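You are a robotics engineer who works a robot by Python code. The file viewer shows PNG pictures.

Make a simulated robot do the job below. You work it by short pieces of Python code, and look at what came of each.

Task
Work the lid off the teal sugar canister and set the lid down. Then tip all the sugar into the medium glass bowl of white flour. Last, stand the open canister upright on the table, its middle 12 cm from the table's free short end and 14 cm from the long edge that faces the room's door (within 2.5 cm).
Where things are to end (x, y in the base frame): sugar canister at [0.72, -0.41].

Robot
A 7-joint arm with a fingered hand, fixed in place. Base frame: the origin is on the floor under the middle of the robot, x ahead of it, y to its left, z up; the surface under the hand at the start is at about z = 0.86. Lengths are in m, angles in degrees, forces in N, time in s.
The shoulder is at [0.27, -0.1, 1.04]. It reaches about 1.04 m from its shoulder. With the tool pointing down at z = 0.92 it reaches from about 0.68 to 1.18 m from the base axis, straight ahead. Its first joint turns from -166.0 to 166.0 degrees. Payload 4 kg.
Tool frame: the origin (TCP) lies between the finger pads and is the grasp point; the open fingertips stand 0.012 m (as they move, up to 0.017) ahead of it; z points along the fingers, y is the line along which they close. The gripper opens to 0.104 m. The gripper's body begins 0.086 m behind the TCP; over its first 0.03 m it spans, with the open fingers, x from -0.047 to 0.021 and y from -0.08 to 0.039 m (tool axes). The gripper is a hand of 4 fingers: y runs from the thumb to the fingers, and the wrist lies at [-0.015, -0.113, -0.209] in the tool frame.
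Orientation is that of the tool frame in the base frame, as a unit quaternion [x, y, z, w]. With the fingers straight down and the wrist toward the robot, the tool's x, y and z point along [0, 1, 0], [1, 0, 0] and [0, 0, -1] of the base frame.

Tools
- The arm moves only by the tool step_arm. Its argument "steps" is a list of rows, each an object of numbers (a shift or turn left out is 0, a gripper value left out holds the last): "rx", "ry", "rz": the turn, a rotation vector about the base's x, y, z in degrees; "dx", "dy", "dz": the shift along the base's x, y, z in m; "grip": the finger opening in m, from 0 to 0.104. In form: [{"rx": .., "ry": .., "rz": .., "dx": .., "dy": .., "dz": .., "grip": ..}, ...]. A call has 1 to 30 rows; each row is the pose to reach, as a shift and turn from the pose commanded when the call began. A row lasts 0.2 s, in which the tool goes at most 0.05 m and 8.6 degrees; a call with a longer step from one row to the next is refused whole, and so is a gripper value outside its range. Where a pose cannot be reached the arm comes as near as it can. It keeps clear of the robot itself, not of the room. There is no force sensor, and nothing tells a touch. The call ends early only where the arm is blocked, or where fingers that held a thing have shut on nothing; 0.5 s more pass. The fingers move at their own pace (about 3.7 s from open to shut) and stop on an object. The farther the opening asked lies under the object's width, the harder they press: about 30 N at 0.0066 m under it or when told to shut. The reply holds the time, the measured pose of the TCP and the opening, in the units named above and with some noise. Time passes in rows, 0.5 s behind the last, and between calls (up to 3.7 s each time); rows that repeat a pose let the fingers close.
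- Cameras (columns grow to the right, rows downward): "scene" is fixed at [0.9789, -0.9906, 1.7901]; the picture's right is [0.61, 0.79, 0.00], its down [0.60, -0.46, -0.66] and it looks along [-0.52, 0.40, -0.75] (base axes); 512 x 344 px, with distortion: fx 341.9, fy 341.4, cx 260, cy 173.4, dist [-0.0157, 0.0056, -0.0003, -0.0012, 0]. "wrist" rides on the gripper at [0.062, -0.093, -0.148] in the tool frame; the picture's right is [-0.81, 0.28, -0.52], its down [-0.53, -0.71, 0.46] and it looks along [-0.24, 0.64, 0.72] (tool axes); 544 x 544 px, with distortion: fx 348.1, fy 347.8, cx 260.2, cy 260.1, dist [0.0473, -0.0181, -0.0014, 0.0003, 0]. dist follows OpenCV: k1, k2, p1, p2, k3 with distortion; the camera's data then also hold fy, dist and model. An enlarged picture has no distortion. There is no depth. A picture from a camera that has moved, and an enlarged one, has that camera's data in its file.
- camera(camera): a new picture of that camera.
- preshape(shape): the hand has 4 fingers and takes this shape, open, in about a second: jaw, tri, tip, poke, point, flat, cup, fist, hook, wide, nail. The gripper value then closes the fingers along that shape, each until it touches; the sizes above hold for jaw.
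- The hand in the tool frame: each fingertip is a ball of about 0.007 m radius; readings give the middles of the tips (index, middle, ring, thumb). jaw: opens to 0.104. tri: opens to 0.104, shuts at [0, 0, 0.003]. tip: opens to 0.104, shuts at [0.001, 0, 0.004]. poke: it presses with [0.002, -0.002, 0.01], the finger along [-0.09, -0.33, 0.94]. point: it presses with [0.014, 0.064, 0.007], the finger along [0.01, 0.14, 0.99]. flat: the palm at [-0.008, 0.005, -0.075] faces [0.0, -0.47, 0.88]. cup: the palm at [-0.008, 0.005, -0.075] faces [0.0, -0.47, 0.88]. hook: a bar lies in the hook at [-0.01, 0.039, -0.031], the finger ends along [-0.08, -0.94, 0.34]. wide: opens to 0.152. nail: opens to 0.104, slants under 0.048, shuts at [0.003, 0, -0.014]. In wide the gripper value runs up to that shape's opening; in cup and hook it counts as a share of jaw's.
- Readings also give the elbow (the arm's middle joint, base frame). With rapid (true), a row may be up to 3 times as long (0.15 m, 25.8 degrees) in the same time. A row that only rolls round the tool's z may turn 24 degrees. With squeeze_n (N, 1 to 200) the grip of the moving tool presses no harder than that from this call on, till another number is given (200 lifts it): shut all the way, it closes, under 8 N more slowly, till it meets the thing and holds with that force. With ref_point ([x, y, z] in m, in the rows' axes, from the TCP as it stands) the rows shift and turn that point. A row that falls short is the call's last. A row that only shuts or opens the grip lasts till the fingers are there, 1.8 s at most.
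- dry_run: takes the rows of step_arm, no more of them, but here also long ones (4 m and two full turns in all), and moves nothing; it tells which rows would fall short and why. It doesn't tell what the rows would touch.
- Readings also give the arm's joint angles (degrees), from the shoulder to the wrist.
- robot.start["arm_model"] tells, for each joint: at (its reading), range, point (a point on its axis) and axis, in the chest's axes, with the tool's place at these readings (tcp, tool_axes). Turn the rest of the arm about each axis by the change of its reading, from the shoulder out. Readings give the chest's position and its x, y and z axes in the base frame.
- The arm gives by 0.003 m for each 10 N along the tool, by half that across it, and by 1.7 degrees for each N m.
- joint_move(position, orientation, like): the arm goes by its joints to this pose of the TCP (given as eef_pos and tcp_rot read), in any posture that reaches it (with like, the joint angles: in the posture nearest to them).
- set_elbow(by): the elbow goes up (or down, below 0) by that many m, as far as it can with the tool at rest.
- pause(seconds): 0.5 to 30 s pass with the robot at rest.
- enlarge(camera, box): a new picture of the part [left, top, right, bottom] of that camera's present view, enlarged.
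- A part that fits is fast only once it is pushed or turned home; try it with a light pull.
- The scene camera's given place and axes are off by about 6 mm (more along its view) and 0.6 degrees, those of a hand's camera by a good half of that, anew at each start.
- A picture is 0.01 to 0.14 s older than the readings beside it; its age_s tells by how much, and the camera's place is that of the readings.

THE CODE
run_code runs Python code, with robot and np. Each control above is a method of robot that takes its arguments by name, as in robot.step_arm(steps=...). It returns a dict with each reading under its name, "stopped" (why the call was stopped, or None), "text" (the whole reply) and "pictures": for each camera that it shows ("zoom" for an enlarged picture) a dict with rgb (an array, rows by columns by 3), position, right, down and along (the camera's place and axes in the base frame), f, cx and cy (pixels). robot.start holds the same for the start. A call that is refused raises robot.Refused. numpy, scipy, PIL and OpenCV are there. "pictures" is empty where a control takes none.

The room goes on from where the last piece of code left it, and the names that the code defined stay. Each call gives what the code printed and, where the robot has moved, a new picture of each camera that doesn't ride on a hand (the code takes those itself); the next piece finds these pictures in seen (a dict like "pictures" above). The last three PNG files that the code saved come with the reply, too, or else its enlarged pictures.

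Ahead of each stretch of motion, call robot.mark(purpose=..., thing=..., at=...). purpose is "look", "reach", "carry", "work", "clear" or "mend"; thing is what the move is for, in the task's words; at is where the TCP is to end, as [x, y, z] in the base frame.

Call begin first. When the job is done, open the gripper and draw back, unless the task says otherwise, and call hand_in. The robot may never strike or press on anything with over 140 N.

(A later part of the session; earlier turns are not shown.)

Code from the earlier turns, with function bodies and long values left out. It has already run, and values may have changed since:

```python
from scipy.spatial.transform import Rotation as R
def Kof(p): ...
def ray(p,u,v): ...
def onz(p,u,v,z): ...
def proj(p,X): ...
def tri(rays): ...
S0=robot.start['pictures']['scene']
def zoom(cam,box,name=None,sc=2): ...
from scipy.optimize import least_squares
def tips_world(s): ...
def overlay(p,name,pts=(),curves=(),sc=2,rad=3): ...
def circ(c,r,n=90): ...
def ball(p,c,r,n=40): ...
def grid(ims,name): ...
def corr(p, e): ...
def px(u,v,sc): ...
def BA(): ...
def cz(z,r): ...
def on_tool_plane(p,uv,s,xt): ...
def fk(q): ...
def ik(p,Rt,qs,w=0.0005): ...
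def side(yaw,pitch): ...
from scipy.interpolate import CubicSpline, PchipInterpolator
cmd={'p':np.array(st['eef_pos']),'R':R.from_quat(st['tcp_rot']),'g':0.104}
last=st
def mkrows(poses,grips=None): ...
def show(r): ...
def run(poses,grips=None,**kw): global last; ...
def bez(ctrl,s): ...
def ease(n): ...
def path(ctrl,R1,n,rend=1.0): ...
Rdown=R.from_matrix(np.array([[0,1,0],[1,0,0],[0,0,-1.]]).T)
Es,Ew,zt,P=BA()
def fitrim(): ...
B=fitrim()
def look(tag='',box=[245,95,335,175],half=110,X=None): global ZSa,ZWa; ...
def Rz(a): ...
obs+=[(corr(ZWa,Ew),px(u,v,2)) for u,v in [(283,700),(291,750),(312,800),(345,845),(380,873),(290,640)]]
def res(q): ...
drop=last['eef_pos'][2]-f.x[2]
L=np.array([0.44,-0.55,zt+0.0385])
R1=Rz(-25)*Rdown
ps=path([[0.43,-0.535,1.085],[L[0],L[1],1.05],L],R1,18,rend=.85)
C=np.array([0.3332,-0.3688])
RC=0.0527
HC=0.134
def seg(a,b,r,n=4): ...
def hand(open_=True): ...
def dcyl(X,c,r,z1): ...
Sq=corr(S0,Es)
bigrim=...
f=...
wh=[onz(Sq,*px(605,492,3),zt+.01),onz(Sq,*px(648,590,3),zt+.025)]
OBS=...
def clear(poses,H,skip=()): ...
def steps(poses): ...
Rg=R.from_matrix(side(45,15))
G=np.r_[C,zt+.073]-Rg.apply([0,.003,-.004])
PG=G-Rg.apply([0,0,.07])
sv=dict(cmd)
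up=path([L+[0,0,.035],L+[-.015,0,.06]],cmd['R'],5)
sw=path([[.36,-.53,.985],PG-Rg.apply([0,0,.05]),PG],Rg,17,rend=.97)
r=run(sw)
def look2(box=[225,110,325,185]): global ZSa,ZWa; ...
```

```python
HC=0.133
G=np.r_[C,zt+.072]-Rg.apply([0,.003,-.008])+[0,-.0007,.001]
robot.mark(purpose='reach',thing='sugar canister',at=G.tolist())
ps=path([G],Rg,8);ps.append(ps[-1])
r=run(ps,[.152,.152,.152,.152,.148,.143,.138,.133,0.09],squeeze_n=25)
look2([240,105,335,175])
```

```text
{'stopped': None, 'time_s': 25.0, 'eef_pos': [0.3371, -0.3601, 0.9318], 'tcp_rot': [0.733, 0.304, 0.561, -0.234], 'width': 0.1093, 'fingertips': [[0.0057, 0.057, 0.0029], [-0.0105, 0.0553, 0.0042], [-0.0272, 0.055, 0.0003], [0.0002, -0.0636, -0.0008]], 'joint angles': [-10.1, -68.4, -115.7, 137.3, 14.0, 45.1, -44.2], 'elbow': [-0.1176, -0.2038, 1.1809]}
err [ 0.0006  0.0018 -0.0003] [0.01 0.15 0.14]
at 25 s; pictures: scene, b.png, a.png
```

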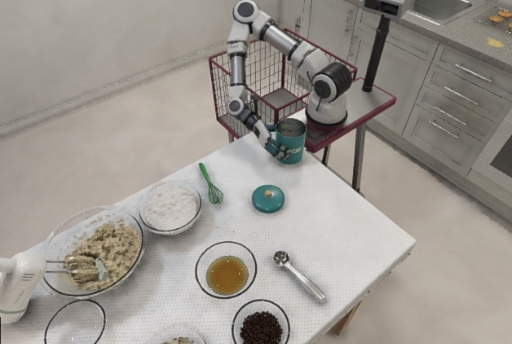

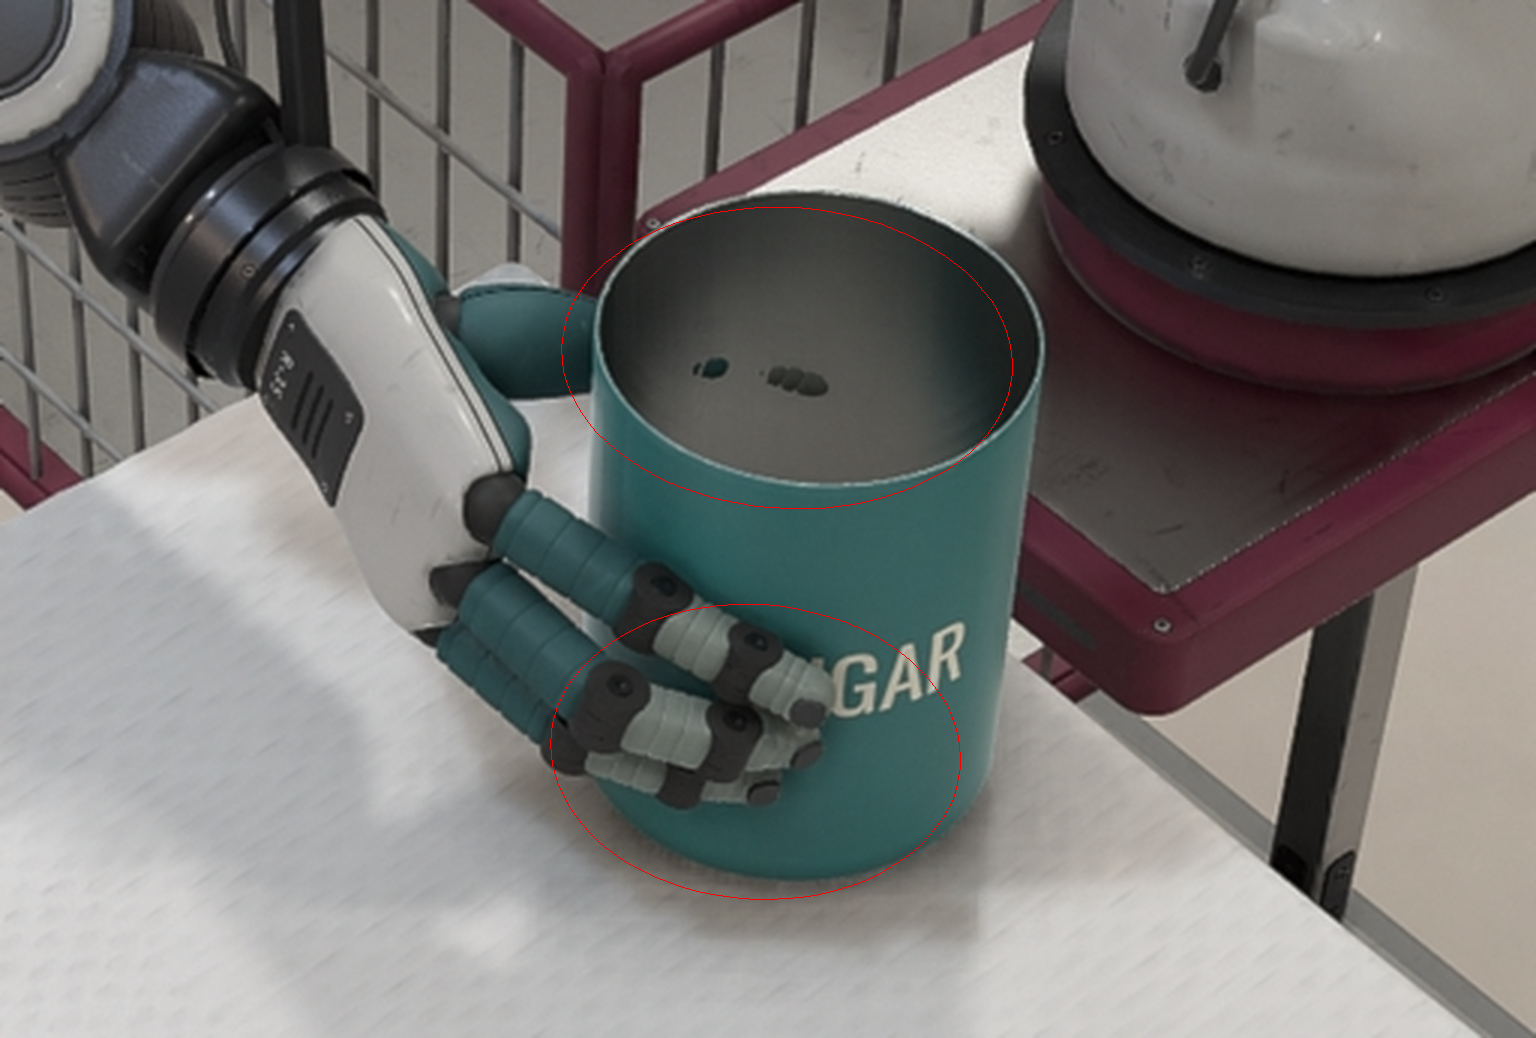

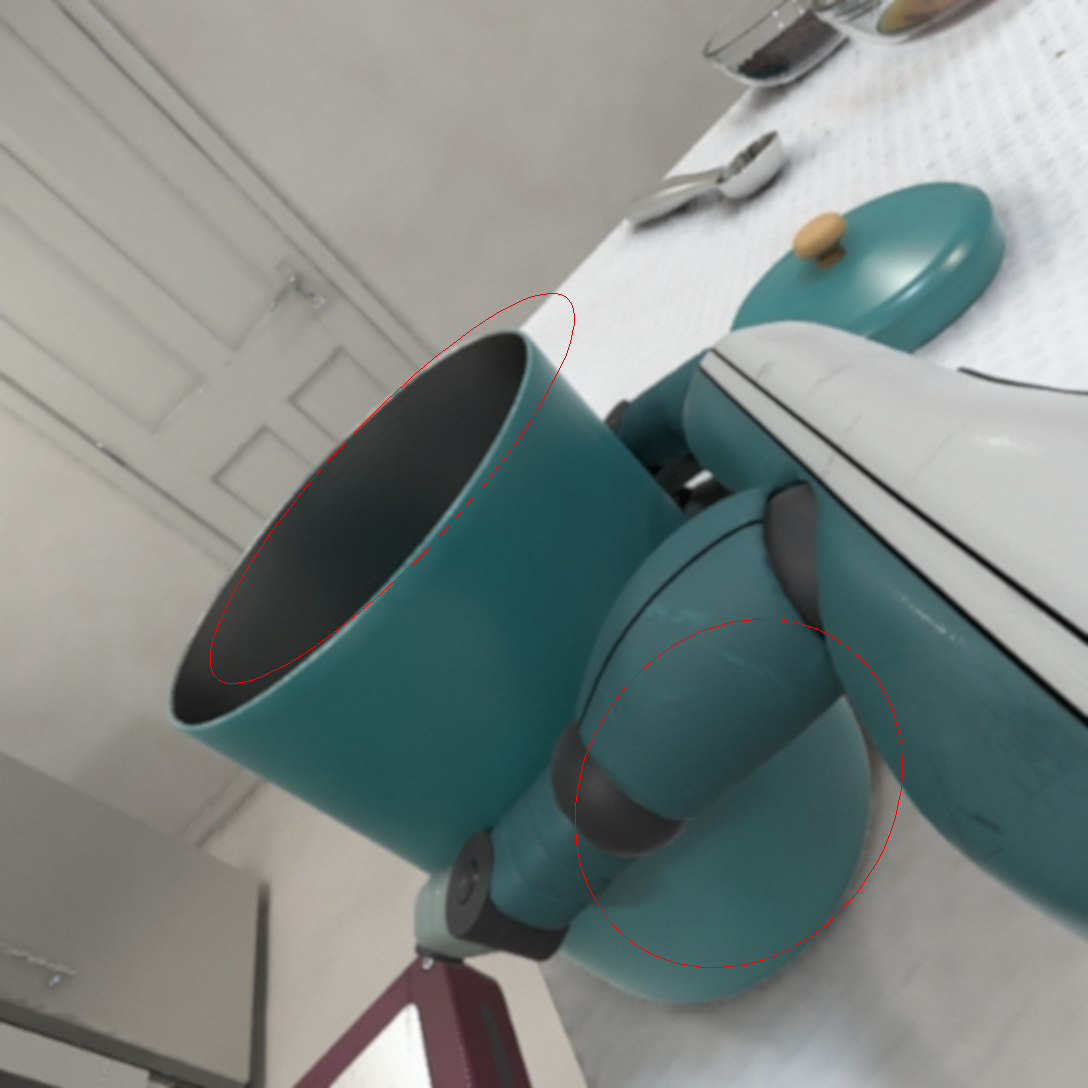

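```python
def fitcan(obs,x0):
    def res(q):
        n=np.array([q[3],q[4],1]);n/=np.linalg.norm(n);o_=[]
        for p,uv,h,rad in obs:
            c=q[:3]+n*h
            u=np.cross(n,[1,0,0]);u/=np.linalg.norm(u);v=np.cross(n,u)
            t=np.linspace(0,2*np.pi,1440)[:,None];X=c+rad*(np.cos(t)*u+np.sin(t)*v)
            o,d=ray(p,*uv);Y=o+d*((c-o)@n)/(d@n)
            o_.append(np.linalg.norm(np.cross(X-o,d),axis=1).min()*np.sign(np.linalg.norm(Y-c)-rad))
        return o_
    f=least_squares(res,x0,diff_step=None,x_scale=[.001,.001,.001,.01,.01]);print(f.x.round(4),np.abs(f.fun).max().round(4));return f.x
a_,b_=corr(ZSa,Es),corr(ZWa,Ew)
obs=[(a_,px(u,v,3),HC,.0523) for u,v in [(596,330),(630,410),(720,468),(835,485),(950,463),(1020,412),(1042,350),(1000,260),(910,205),(810,190),(700,210),(630,258)]]
obs+=[(a_,px(u,v,3),0,.052) for u,v in [(650,838),(720,869),(800,880),(880,866),(950,828)]]
obs+=[(b_,px(u,v,2),HC,.0523) for u,v in [(507,331),(528,355),(505,432),(450,515),(370,603),(280,680),(195,727),(172,703),(200,630),(260,537),(340,447),(430,367)]]
obs+=[(b_,px(u,v,2),0,.052) for u,v in [(868,780),(855,860),(810,935),(745,990),(680,1004),(620,990)]]
x=fitcan(obs,[C[0],C[1]+.01,zt,0,0])
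Rm_=R.from_quat(last['tcp_rot']);n=np.array([x[3],x[4],1]);n/=np.linalg.norm(n)
cb_t=Rm_.inv().apply(x[:3]-last['eef_pos']);n_t=Rm_.inv().apply(n)
print('bottom in tool',cb_t.round(4),'axis',n_t.round(3),'mid',(cb_t+n_t*.072).round(4))
```

```text
[ 0.3334 -0.3574  0.8614 -0.0019 -0.0061] 0.0011
bottom in tool [-0.0681 -0.0044  0.0176] axis [ 0.964  0.001 -0.266] mid [ 0.0013 -0.0043 -0.0015]
at 25 s; pictures: none, as the robot has not moved
```

```python
def pourR(psi,tau,beta):
    a=np.radians(psi-90-beta);d=np.array([np.cos(a),np.sin(a),0])
    Ru=Rz(psi-45)*Rg
    d_t=Ru.inv().apply(d)
    return R.from_rotvec(np.cross([0,0,1],d)*np.radians(tau))*Ru,d,cb_t+n_t*HC+RC*d_t
lipz=PchipInterpolator([45,60,75,90,110,150],[1.052,1.025,1.0,.985,.985,.997])
lipb=PchipInterpolator([45,60,75,90,110,150],[.042,.035,.031,.028,.022,.012])
def pourpose(psi,tau,beta):
    Rr,d,lip=pourR(psi,tau,beta)
    return np.r_[B[:2],lipz(tau)]-d*lipb(tau)-Rr.apply(lip),Rr
def held():
    H=hand(False)
    u=np.cross(n_t,[0,1,0]);u/=np.linalg.norm(u);v=np.cross(n_t,u)
    H['can']=np.array([np.r_[cb_t+n_t*h+RC*(np.cos(t)*u+np.sin(t)*v),0] for h in np.linspace(0,HC,10) for t in np.linspace(0,2*np.pi,24)])
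    return H
qn=np.array(last['joint angles'])
for psi,beta in [(5,5),(15,5),(25,5),(25,15)]:
    pp=[pourpose(psi,t,beta) for t in np.arange(45,151,15)]
    print(psi,beta,clear(pp,held(),skip=('can',)))
    q=qn
    for p,Rr in pp[::2]+pp[-1:]:
        q,e=ik(p,Rr.as_matrix(),q);pts=fk(q)[2];print('  ',q.round(0),round(e,3),pts[3].round(2),pts[5].round(2))
    print(robot.dry_run(steps=mkrows([(G+[0,-.03,.08],Rg)]+pp))['text'][:400])
```

```text
5 5 {'lid': (0.127, 'can', 1), 'knob': (0.145, 'can', 0), 'bowl': (0.019, 'fingers', 2), 'big': (0.038, 'cam', 7), 'whisk': (0.037, 'fingers', 2), 'table': (0.092, 'fingers', 2)}
   [ -41.  -49. -127.   94.   29.   48.   21.] 0.001 [ 0.04 -0.34  1.3 ] [ 0.11 -0.68  1.14]
   [ -53.  -52. -138.   78.   24.   71.   51.] 0.0 [ 0.08 -0.4   1.27] [ 0.11 -0.75  1.13]
   [ -63.  -62. -143.   53.   24.   98.   81.] 0.001 [ 0.11 -0.46  1.21] [ 0.11 -0.83  1.13]
   [ -65.  -82. -103.   29.    1.  115.  127.] 0.259 [ 0.13 -0.5   1.09] [ 0.11 -0.88  1.11]
   [ -66.  -84. -101.   27.    7.  115.  143.] 0.493 [ 0.13 -0.5   1.08] [ 0.11 -0.88  1.09]
would fall short: row 8, 9 (row 8: joint 6 at its end (1 is at the shoulder); short by 0.021 m and 13.0 degrees; no clear posture reaches the last pose from here)
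fingertips at the last pose, as now bent (base frame): [[0.337, -0.786, 1.041], [0.334, -0.782, 1.058], [0.326, -0.775, 1.071], [0.323, -0.889, 1.105]]
15 5 {'lid': (0.136, 'can', 1), 'knob': (0.156, 'can', 0), 'bowl': (0.019, 'fingers', 2), 'big': (0.015, 'cam', 7), 'whisk': (0.038, 'fingers', 2), 'table': (0.092, 'fingers', 2)}
   [ -43.  -54. -128.   84.   22.   62.   21.] 0.001 [ 0.03 -0.37  1.27] [ 0.09 -0.72  1.14]
   [ -55.  -58. -138.   67.   18.   84.   49.] 0.0 [ 0.08 -0.42  1.24] [ 0.1  -0.78  1.13]
   [ -68.  -70. -142.   35.   19.  114.   80.] 0.001 [ 0.14 -0.49  1.15] [ 0.11 -0.87  1.13]
   [ -63.  -81. -103.   35.    0.  115.  124.] 0.636 [ 0.12 -0.49  1.1 ] [ 0.13 -0.87  1.1 ]
   [-64. -84. -99.  34.   5. 115. 143.] 0.863 [ 0.12 -0.5   1.08] [ 0.13 -0.87  1.09]
would fall short: row 7, 8, 9 (row 7: joint 6 at its end (1 is at the shoulder); short by 0.021 m and 12.0 degrees; no clear posture reaches the last pose from here)
fingertips at the last pose, as now bent (base frame): [[0.328, -0.785, 1.041], [0.324, -0.781, 1.058], [0.315, -0.776, 1.071], [0.332, -0.889, 1.105]]
25 5 {'lid': (0.15, 'can', 0), 'knob': (0.173, 'can', 0), 'bowl': (0.019, 'fingers', 2), 'big': (0.01, 'cam', 7), 'whisk': (0.046, 'fingers', 2), 'table': (0.092, 'fingers', 2)}
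   [ -47.  -59. -128.   72.   16.   76.   20.] 0.001 [ 0.04 -0.4   1.24] [ 0.07 -0.76  1.14]
   [ -60.  -64. -138.   53.   12.   98.   46.] 0.001 [ 0.1  -0.45  1.2 ] [ 0.1  -0.82  1.13]
   [ -64.  -74. -122.   37.    0.  115.   81.] 0.339 [ 0.12 -0.49  1.14] [ 0.12 -0.86  1.13]
   [ -62.  -80. -105.   41.    0.  115.  121.] 1.026 [ 0.11 -0.49  1.1 ] [ 0.14 -0.86  1.1 ]
   [-62. -84. -97.  40.   3. 115. 142.] 1.244 [ 0.11 -0.49  1.08] [ 0.15 -0.87  1.08]
would fall short: row 6, 7, 8, 9 (row 6: joint 6 at its end (1 is at the shoulder); short by 0.02 m and 13.0 degrees; no clear posture reaches the last pose from here)
fingertips at the last pose, as now bent (base frame): [[0.319, -0.785, 1.041], [0.315, -0.782, 1.058], [0.305, -0.779, 1.071], [0.341, -0.887, 1.105]]
25 15 {'lid': (0.135, 'can', 1), 'knob': (0.155, 'can', 0), 'bowl': (0.009, 'fingers', 2), 'big': (0.024, 'cam', 7), 'whisk': (0.038, 'fingers', 2), 'table': (0.085, 'fingers', 2)}
   [ -45.  -60. -126.   77.   21.   71.   20.] 0.001 [ 0.03 -0.39  1.23] [ 0.08 -0.75  1.11]
   [ -55.  -63. -134.   64.   21.   88.   47.] 0.0 [ 0.07 -0.44  1.2 ] [ 0.09 -0.8   1.1 ]
   [ -65.  -72. -139.   40.   24.  111.   79.] 0.001 [ 0.12 -0.48  1.15] [ 0.1  -0.86  1.09]
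   [ -64.  -84. -102.   31.    5.  115.  125.] 0.367 [ 0.12 -0.5   1.08] [ 0.11 -0.87  1.08]
   [ -66.  -84. -106.   29.   15.  115.  141.] 0.538 [ 0.13 -0.5   1.07] [ 0.12 -0.88  1.07]
would fall short: row 7, 8, 9 (row 7: joint 2, 6 at its end (1 is at the shoulder); short by 0.013 m and 7.0 degrees; no clear posture reaches the last pose from here)
fingertips at the last pose, as now bent (base frame): [[0.339, -0.785, 1.042], [0.335, -0.781, 1.059], [0.325, -0.775, 1.071], [0.322, -0.889, 1.104]]
at 25 s; pictures: scene
```

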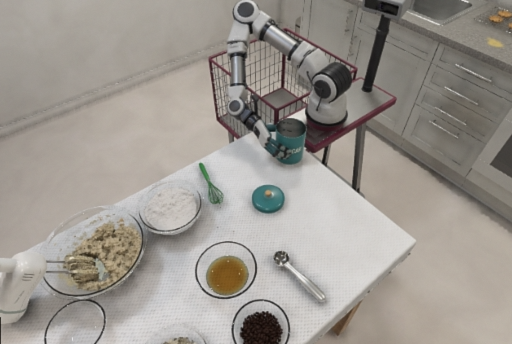

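```python
for psi,beta in [(-15,5),(-25,5),(-35,5),(-45,5)]:
    pp=[pourpose(psi,t,beta) for t in np.arange(45,151,15)]
    print(psi,beta,clear(pp,held(),skip=('can',)))
    q=qn
    for p,Rr in pp[::2]+pp[-1:]:
        q,e=ik(p,Rr.as_matrix(),q);pts=fk(q)[2];print('  ',q.round(0),round(e,3),pts[3].round(2),pts[5].round(2))
    print(robot.dry_run(steps=mkrows([(G+[0,-.03,.08],Rg)]+pp))['text'][:200])
```

```text
-15 5 {'lid': (0.122, 'can', 2), 'knob': (0.148, 'can', 2), 'bowl': (0.019, 'fingers', 2), 'big': (0.051, 'can', 7), 'whisk': (0.037, 'fingers', 2), 'table': (0.092, 'fingers', 2)}
   [ -39.  -43. -122.  109.   48.   22.   17.] 0.001 [ 0.05 -0.32  1.33] [ 0.18 -0.61  1.14]
   [ -51.  -44. -138.   96.   39.   47.   52.] 0.001 [ 0.09 -0.36  1.32] [ 0.16 -0.68  1.13]
   [ -57.  -51. -144.   77.   36.   73.   81.] 0.001 [ 0.1  -0.41  1.28] [ 0.13 -0.76  1.13]
   [ -63.  -64. -145.   53.   41.   95.  113.] 0.001 [ 0.11 -0.46  1.2 ] [ 0.1  -0.83  1.11]
   [ -66.  -71. -144.   39.   46.  104.  131.] 0.001 [ 0.12 -0.49  1.14] [ 0.09 -0.86  1.09]
every row is in reach
fingertips at the last pose, as now bent (base frame): [[0.353, -0.793, 1.041], [0.352, -0.788, 1.058], [0.347, -0.778, 1.071], [0.305, -0.885, 1.105]]
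-25 5 {'lid': (0.123, 'can', 2), 'knob': (0.146, 'can', 0), 'bowl': (0.019, 'fingers', 2), 'big': (0.048, 'can', 7), 'whisk': (0.037, 'fingers', 2), 'table': (0.092, 'fingers', 2)}
   [-31. -63. -97. 114.  95. -16. -35.] 0.002 [-0.03 -0.33  1.23] [ 0.22 -0.59  1.14]
   [-33. -81. -85. 102. 123. -41. -48.] 0.001 [-0.06 -0.36  1.11] [ 0.19 -0.65  1.13]
   [-38. -84. -85.  86. 147. -57. -47.] 0.0 [-0.03 -0.39  1.09] [ 0.15 -0.72  1.13]
   [-45. -84. -86.  67. 164. -72. -34.] 0.2 [ 0.   -0.43  1.09] [ 0.11 -0.79  1.13]
   [-51. -84. -83.  55. 164. -81. -21.] 0.559 [ 0.04 -0.45  1.09] [ 0.1  -0.82  1.15]
every row is in reach
fingertips at the last pose, as now bent (base frame): [[0.361, -0.798, 1.041], [0.36, -0.793, 1.058], [0.357, -0.783, 1.071], [0.297, -0.88, 1.105]]
-35 5 {'lid': (0.125, 'can', 1), 'knob': (0.144, 'can', 0), 'bowl': (0.019, 'fingers', 2), 'big': (0.047, 'can', 7), 'whisk': (0.037, 'fingers', 2), 'table': (0.092, 'fingers', 2)}
   [ -35.  -56. -101.  117.   58.  -19.   14.] 0.001 [ 0.   -0.34  1.27] [ 0.27 -0.58  1.14]
   [ -47.  -42. -129.  107.   50.   21.   54.] 0.001 [ 0.09 -0.34  1.34] [ 0.22 -0.63  1.13]
   [ -52.  -46. -137.   93.   46.   47.   83.] 0.001 [ 0.09 -0.37  1.31] [ 0.17 -0.69  1.13]
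   [ -54.  -55. -139.   78.   49.   68.  108.] 0.0 [ 0.08 -0.41  1.26] [ 0.12 -0.75  1.11]
   [ -54.  -60. -138.   70.   52.   75.  120.] 0.0 [ 0.07 -0.43  1.23] [ 0.1  -0.78  1.09]
every row is in reach
fingertips at the last pose, as now bent (base frame): [[0.367, -0.805, 1.041], [0.367, -0.799, 1.058], [0.365, -0.789, 1.071], [0.29, -0.875, 1.105]]
-45 5 {'lid': (0.133, 'can', 1), 'knob': (0.152, 'can', 0), 'bowl': (0.019, 'fingers', 2), 'big': (0.046, 'can', 7), 'whisk': (0.037, 'fingers', 2), 'table': (0.092, 'fingers', 2)}
   [-40. -59. -98. 118.  51. -34.  26.] 0.001 [ 0.02 -0.37  1.25] [ 0.31 -0.57  1.14]
   [-37. -73. -90. 110.  87. -30.   4.] 0.001 [-0.03 -0.37  1.16] [ 0.26 -0.62  1.13]
   [-36. -84. -83.  99. 122. -37. -13.] 0.001 [-0.05 -0.38  1.09] [ 0.2  -0.67  1.13]
   [-37. -84. -87.  87. 162. -41. -26.] 0.001 [-0.04 -0.39  1.09] [ 0.14 -0.72  1.11]
   [-38. -84. -85.  83. 164. -44. -15.] 0.347 [-0.04 -0.39  1.09] [ 0.12 -0.73  1.12]
would fall short: row 9 (row 9: joint 2, 5 at its end (1 is at the shoulder); short by 0.021 m and 15.0 degrees; another posture of the arm reaches the last pose)
fingertips at the last pose, as now b
at 25 s; pictures: scene
```

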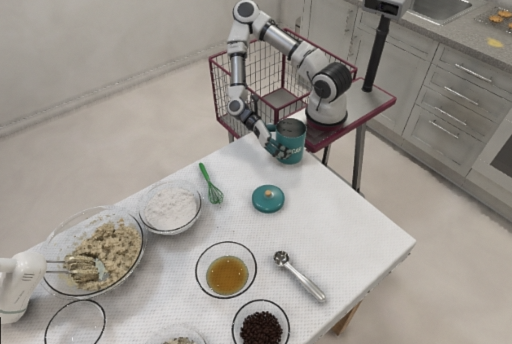

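```python
psiof=PchipInterpolator([45,90,150],[10,-8,-22])
def PP(t): return pourpose(float(psiof(t)),t,3)
P45=PP(45);print(P45[0])
robot.mark(purpose='carry',thing='sugar canister',at=P45[0].tolist())
r=run(path([cmd['p']+[0,0,.04],cmd['p']+[0,-.02,.07]],Rg,6))
def cancurves(s):
    Rr=R.from_quat(s['tcp_rot']);u=np.cross(n_t,[0,1,0]);u/=np.linalg.norm(u);v=np.cross(n_t,u);t=np.linspace(0,2*np.pi,90)[:,None]
    return [np.array(s['eef_pos'])+Rr.apply(cb_t+n_t*h+.0523*(np.cos(t)*u+np.sin(t)*v)) for h in (0,HC)]
def look3(half=55,box=None):
    global ZSa,ZWa
    u,v=proj(Sq,np.array(last['eef_pos']))[0]
    ZSa=zoom('scene',box or [int(u-half),int(v-half*.7),int(u+half),int(v+half*.7)])
    cs=cancurves(last)
    overlay(corr(ZSa,Es),'b.png',curves=cs,sc=3)
    ZWa=robot.camera(camera='wrist')['pictures']['wrist']
    overlay(corr(ZWa,Ew),'a.png',curves=cs+[circ(B[:3],B[3])] if last['eef_pos'][1]<-.6 else cs,sc=2)
look3()
```

```text
[ 0.31333538 -0.71676695  1.04201726]
{'stopped': None, 'time_s': 27.0, 'eef_pos': [0.3354, -0.3819, 1.0035], 'tcp_rot': [0.734, 0.303, 0.561, -0.233], 'width': 0.0978, 'fingertips': [[0.0057, 0.0609, 0.002], [-0.0123, 0.0573, 0.0048], [-0.0274, 0.0562, 0.0006], [0.0015, -0.0591, 0.0013]], 'joint angles': [-8.0, -61.8, -106.4, 135.3, 20.6, 50.3, -39.4], 'elbow': [-0.0999, -0.1918, 1.2308]}
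err [-0.0011  0.      0.0014] [-0.04  0.2  -0.05]
at 27 s; pictures: scene, b.png, a.png
```

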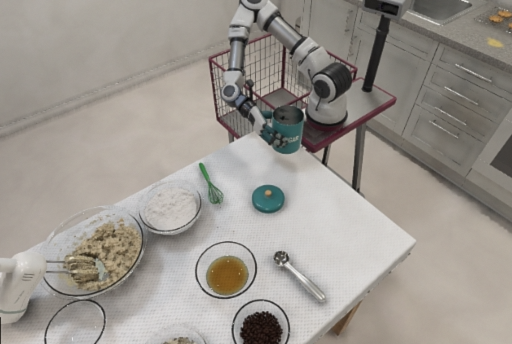

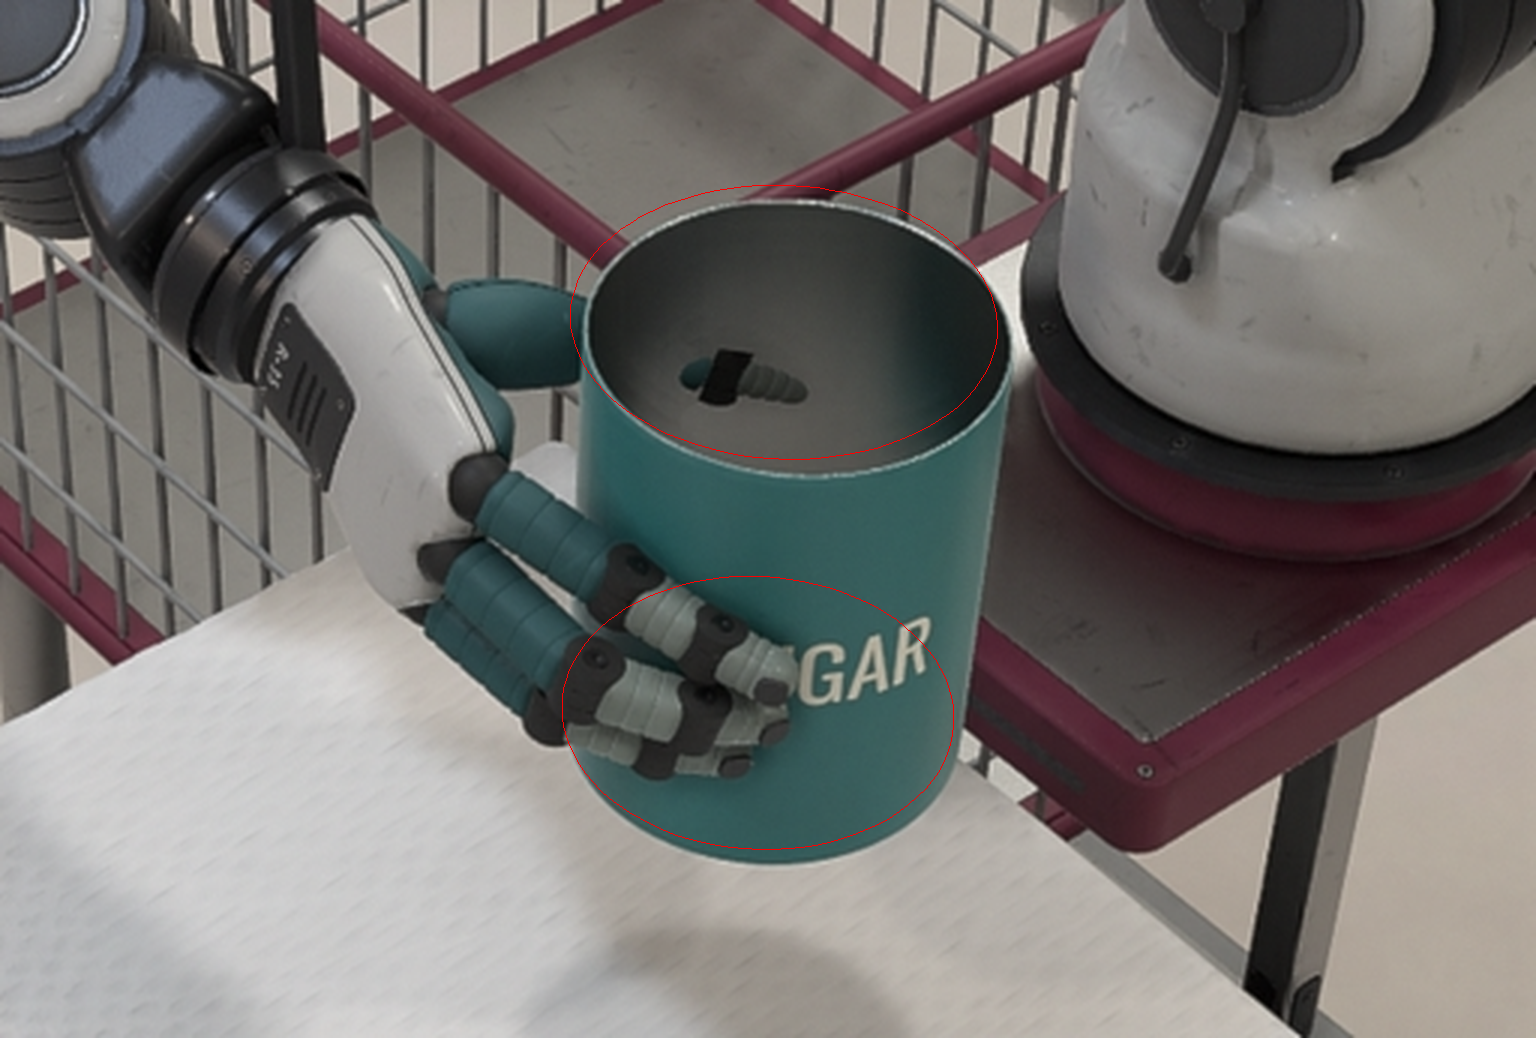

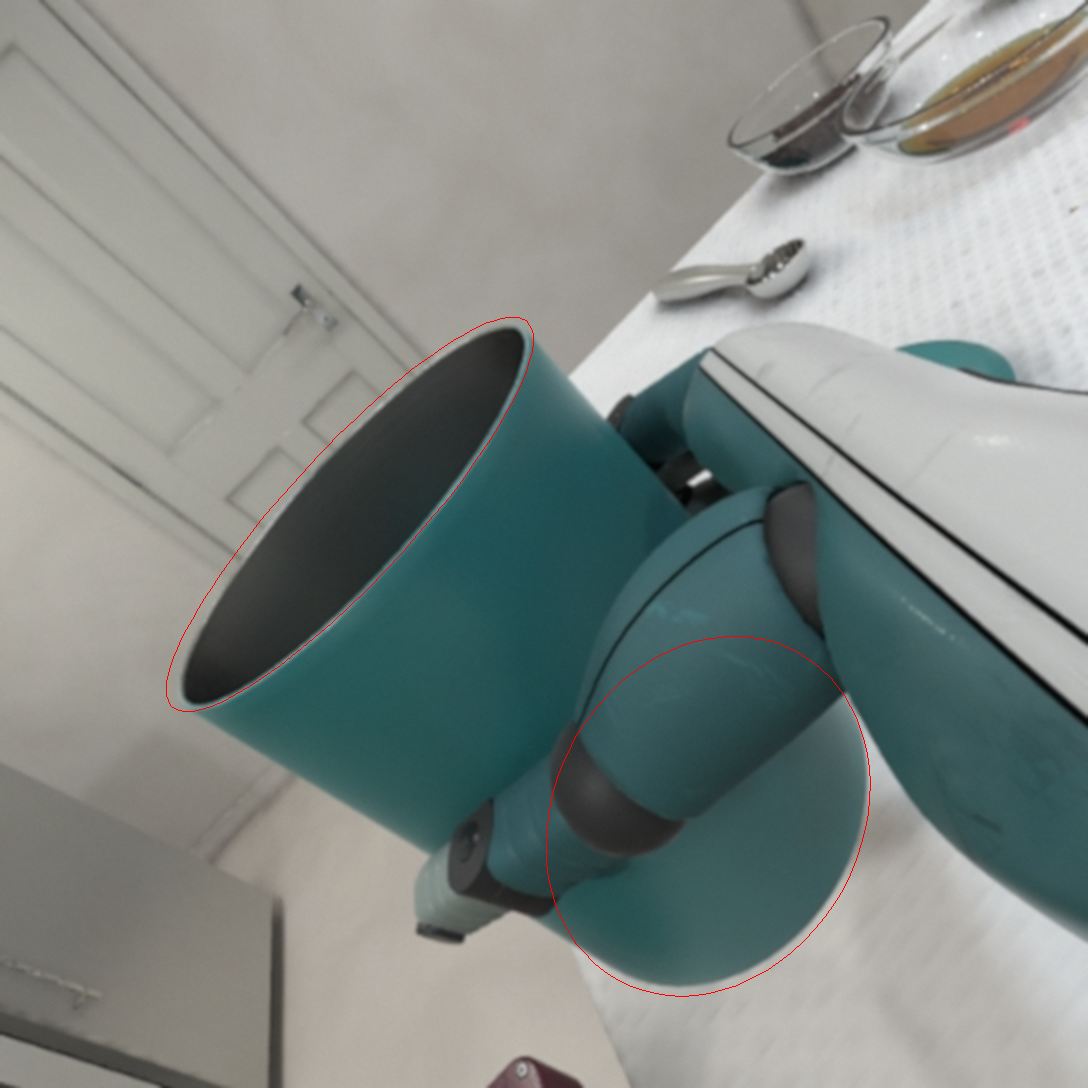

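```python
from scipy.ndimage import map_coordinates, gaussian_filter
def autofit(update=True):
    global cb_t,n_t
    Rr=R.from_quat(last['tcp_rot']);p0=np.array(last['eef_pos'])
    return Rr,p0
a_,b_=corr(ZSa,Es),corr(ZWa,Ew)
obs=[(a_,px(u,v,3),HC,.0523) for u,v in [(584,330),(620,408),(710,462),(815,477),(920,457),(990,405),(1013,345),(975,265),(890,215),(790,200),(690,218),(615,265)]]
obs+=[(a_,px(u,v,3),0,.052) for u,v in [(620,812),(700,853),(780,864),(860,850),(925,808)]]
obs+=[(b_,px(u,v,2),HC,.0523) for u,v in [(507,326),(528,348),(505,420),(450,499),(370,588),(280,666),(205,707),(182,685),(210,620),(265,535),(345,445),(430,367)]]
obs+=[(b_,px(u,v,2),0,.052) for u,v in [(866,780),(852,855),(805,927),(745,972),(680,986),(620,972)]]
x=fitcan(obs,[C[0],C[1]-.01,zt+.07,0,0])
Rm_=R.from_quat(last['tcp_rot']);n=np.array([x[3],x[4],1]);n/=np.linalg.norm(n)
cb_t=Rm_.inv().apply(x[:3]-last['eef_pos']);n_t=Rm_.inv().apply(n)
print('bottom in tool',cb_t.round(4),'axis',n_t.round(3),'mid',(cb_t+n_t*.072).round(4))
W_lift=ZWa
Rmid=pourR(33,10,3)[0]
r=run(path([[.333,-.43,1.025],[.328,-.50,1.032]],Rmid,7),squeeze_n=20)
look3()
```

```text
[ 0.3342 -0.3797  0.9303  0.0146  0.0051] 0.0009
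bottom in tool [-0.0704 -0.0023  0.0199] axis [ 0.969  0.005 -0.248] mid [-0.0007 -0.0019  0.002 ]
{'stopped': None, 'time_s': 28.8, 'eef_pos': [0.3281, -0.4996, 1.0312], 'tcp_rot': [0.77, 0.174, 0.564, -0.241], 'width': 0.0977, 'fingertips': [[0.0062, 0.0618, 0.0018], [-0.0112, 0.0571, 0.0042], [-0.0274, 0.0562, 0.0006], [-0.0007, -0.059, 0.0008]], 'joint angles': [-15.4, -55.6, -107.9, 122.0, 26.9, 49.0, -26.9], 'elbow': [-0.0634, -0.2323, 1.2693]}
err [ 0.0001  0.0004 -0.0008] [0.04 0.11 0.24]
at 29 s; pictures: scene, b.png, a.png
```

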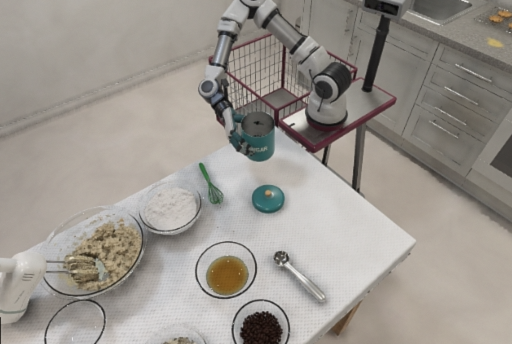

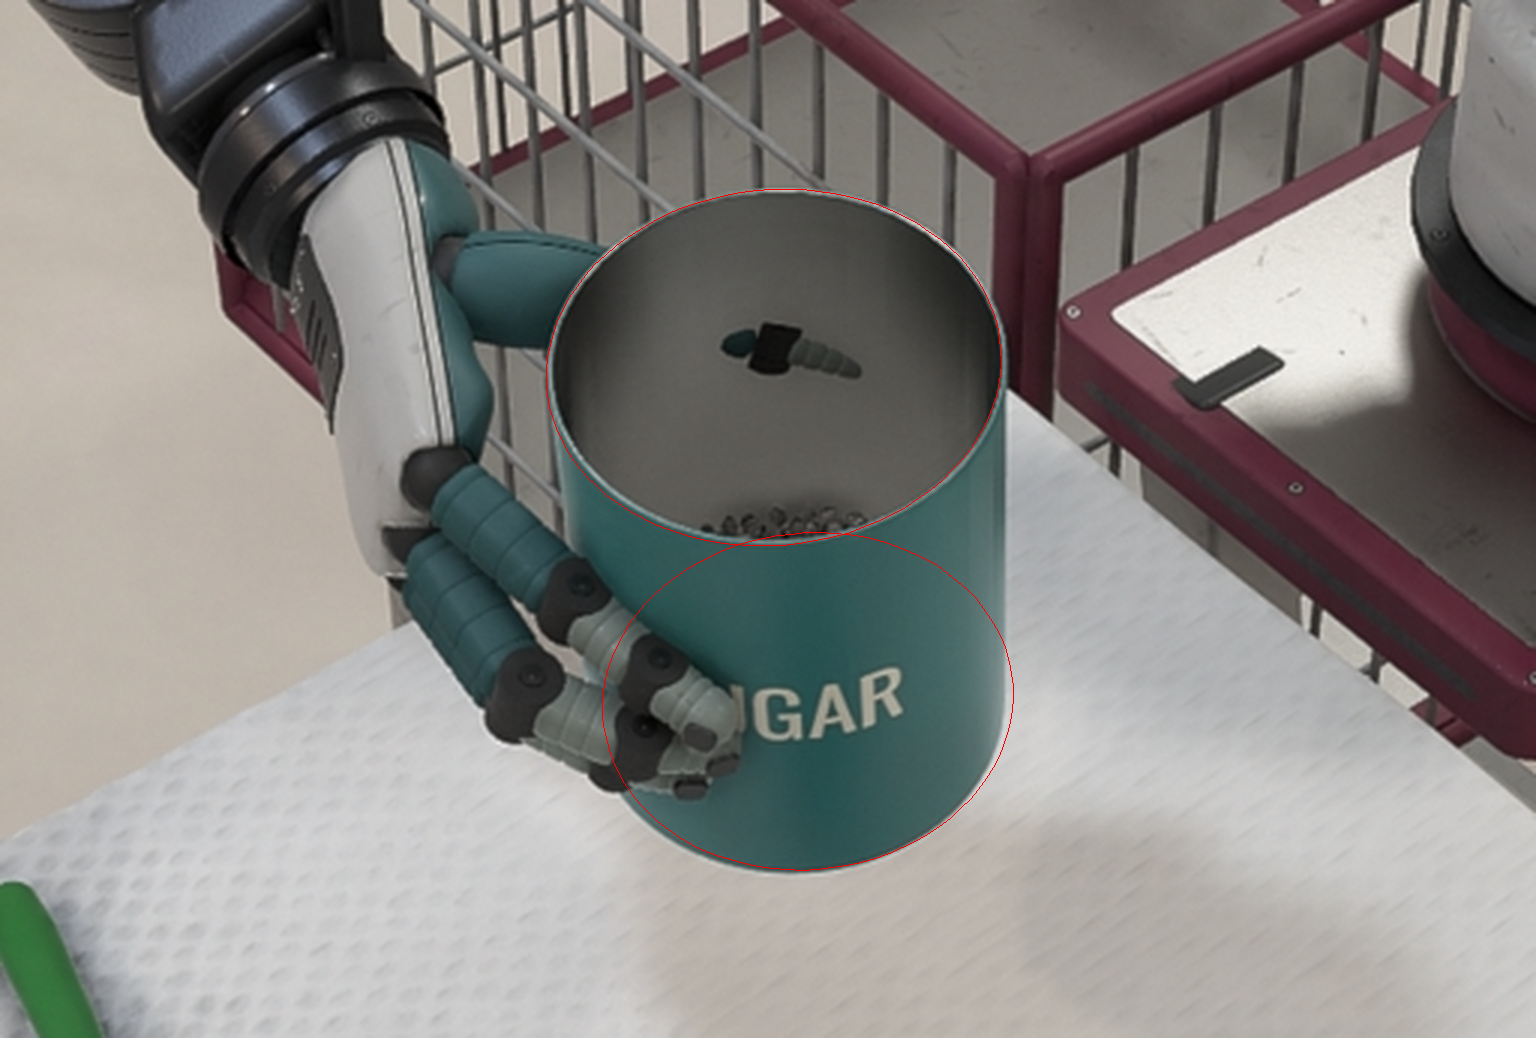

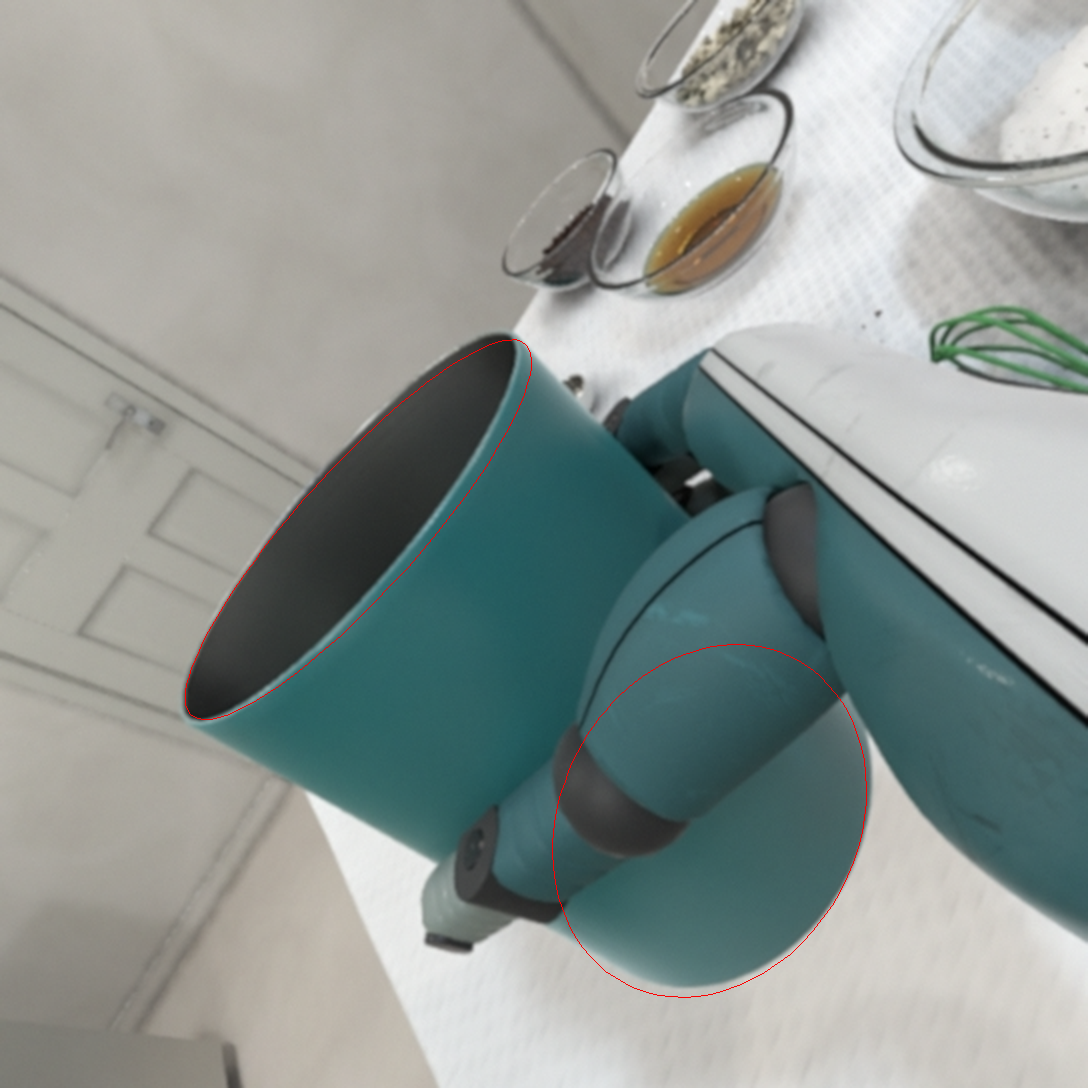

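```python
ZWb=zoom('wrist',[424,0,544,120]);overlay(corr(ZWb,Ew),'c.png',curves=[circ(B[:3],B[3]),circ([B[0],B[1],.91],.08)],sc=2)
lipz=PchipInterpolator([45,60,75,90,105,120,135,150],[1.050,1.020,.994,.974,.962,.958,.962,.972])
lipb=PchipInterpolator([45,60,75,90,110,130,150],[.048,.044,.042,.042,.04,.032,.02])
OBS['big']=([.359,-1.07],.138,.985)
for t in range(55,151,10): print(t,clear([PP(t)],held(),skip=('can','lid','knob','table')))
P55=PP(55)
ps=path([[.32,-.62,1.048],P55[0]+[0,.03,.012],P55[0]],P55[1],14)
print(steps(ps),clear(ps,held(),skip=('can',)))
d=robot.dry_run(steps=mkrows(ps+[PP(t) for t in range(65,151,10)]))['text'];print(d)
if d.startswith('every'):
    robot.mark(purpose='carry',thing='sugar canister',at=P55[0].tolist())
    r=run(ps);look3(box=[120,135,250,240])
```

```text
55 {'bowl': (0.022, 'fingers', 0), 'big': (0.149, 'can', 0), 'whisk': (0.037, 'can', 0)}
65 {'bowl': (0.022, 'fingers', 0), 'big': (0.142, 'can', 0), 'whisk': (0.036, 'fingers', 0)}
75 {'bowl': (0.018, 'fingers', 0), 'big': (0.137, 'can', 0), 'whisk': (0.034, 'fingers', 0)}
85 {'bowl': (0.016, 'fingers', 0), 'big': (0.133, 'can', 0), 'whisk': (0.035, 'fingers', 0)}
95 {'bowl': (0.013, 'fingers', 0), 'big': (0.126, 'can', 0), 'whisk': (0.039, 'fingers', 0)}
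105 {'bowl': (0.012, 'fingers', 0), 'big': (0.113, 'can', 0), 'whisk': (0.041, 'fingers', 0)}
115 {'bowl': (0.015, 'fingers', 0), 'big': (0.097, 'can', 0), 'whisk': (0.046, 'fingers', 0)}
125 {'bowl': (0.02, 'can', 0), 'big': (0.08, 'can', 0), 'whisk': (0.054, 'fingers', 0)}
135 {'bowl': (0.024, 'can', 0), 'big': (0.063, 'can', 0), 'whisk': (0.064, 'fingers', 0)}
145 {'bowl': (0.03, 'can', 0), 'big': (0.049, 'can', 0), 'whisk': (0.078, 'fingers', 0)}
(np.float64(0.027), np.float64(5.8)) {'lid': (0.07, 'can', 0), 'knob': (0.079, 'can', 2), 'bowl': (0.022, 'fingers', 13), 'big': (0.149, 'can', 13), 'whisk': (0.037, 'can', 13), 'table': (0.09, 'can', 0)}
every row is in reach
fingertips at the last pose, as now bent (base frame): [[0.356, -0.781, 1.007], [0.356, -0.774, 1.023], [0.352, -0.763, 1.035], [0.309, -0.863, 1.081]]
{'stopped': None, 'time_s': 32.3, 'eef_pos': [0.319, -0.713, 1.0352], 'tcp_rot': [0.7, -0.25, 0.541, -0.392], 'width': 0.0973, 'fingertips': [[0.0066, 0.0617, 0.0018], [-0.0113, 0.0554, 0.0048], [-0.0267, 0.0551, 0.0011], [-0.0001, -0.0606, 0.0005]], 'joint angles': [-41.1, -51.1, -125.5, 89.7, 18.9, 55.3, 36.0], 'elbow': [0.0327, -0.3519, 1.2883]}
err [ 0.0002  0.0006 -0.0018] [ 0.22  0.02 -0.17]
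at 33 s; pictures: scene, c.png, b.png, a.png
```

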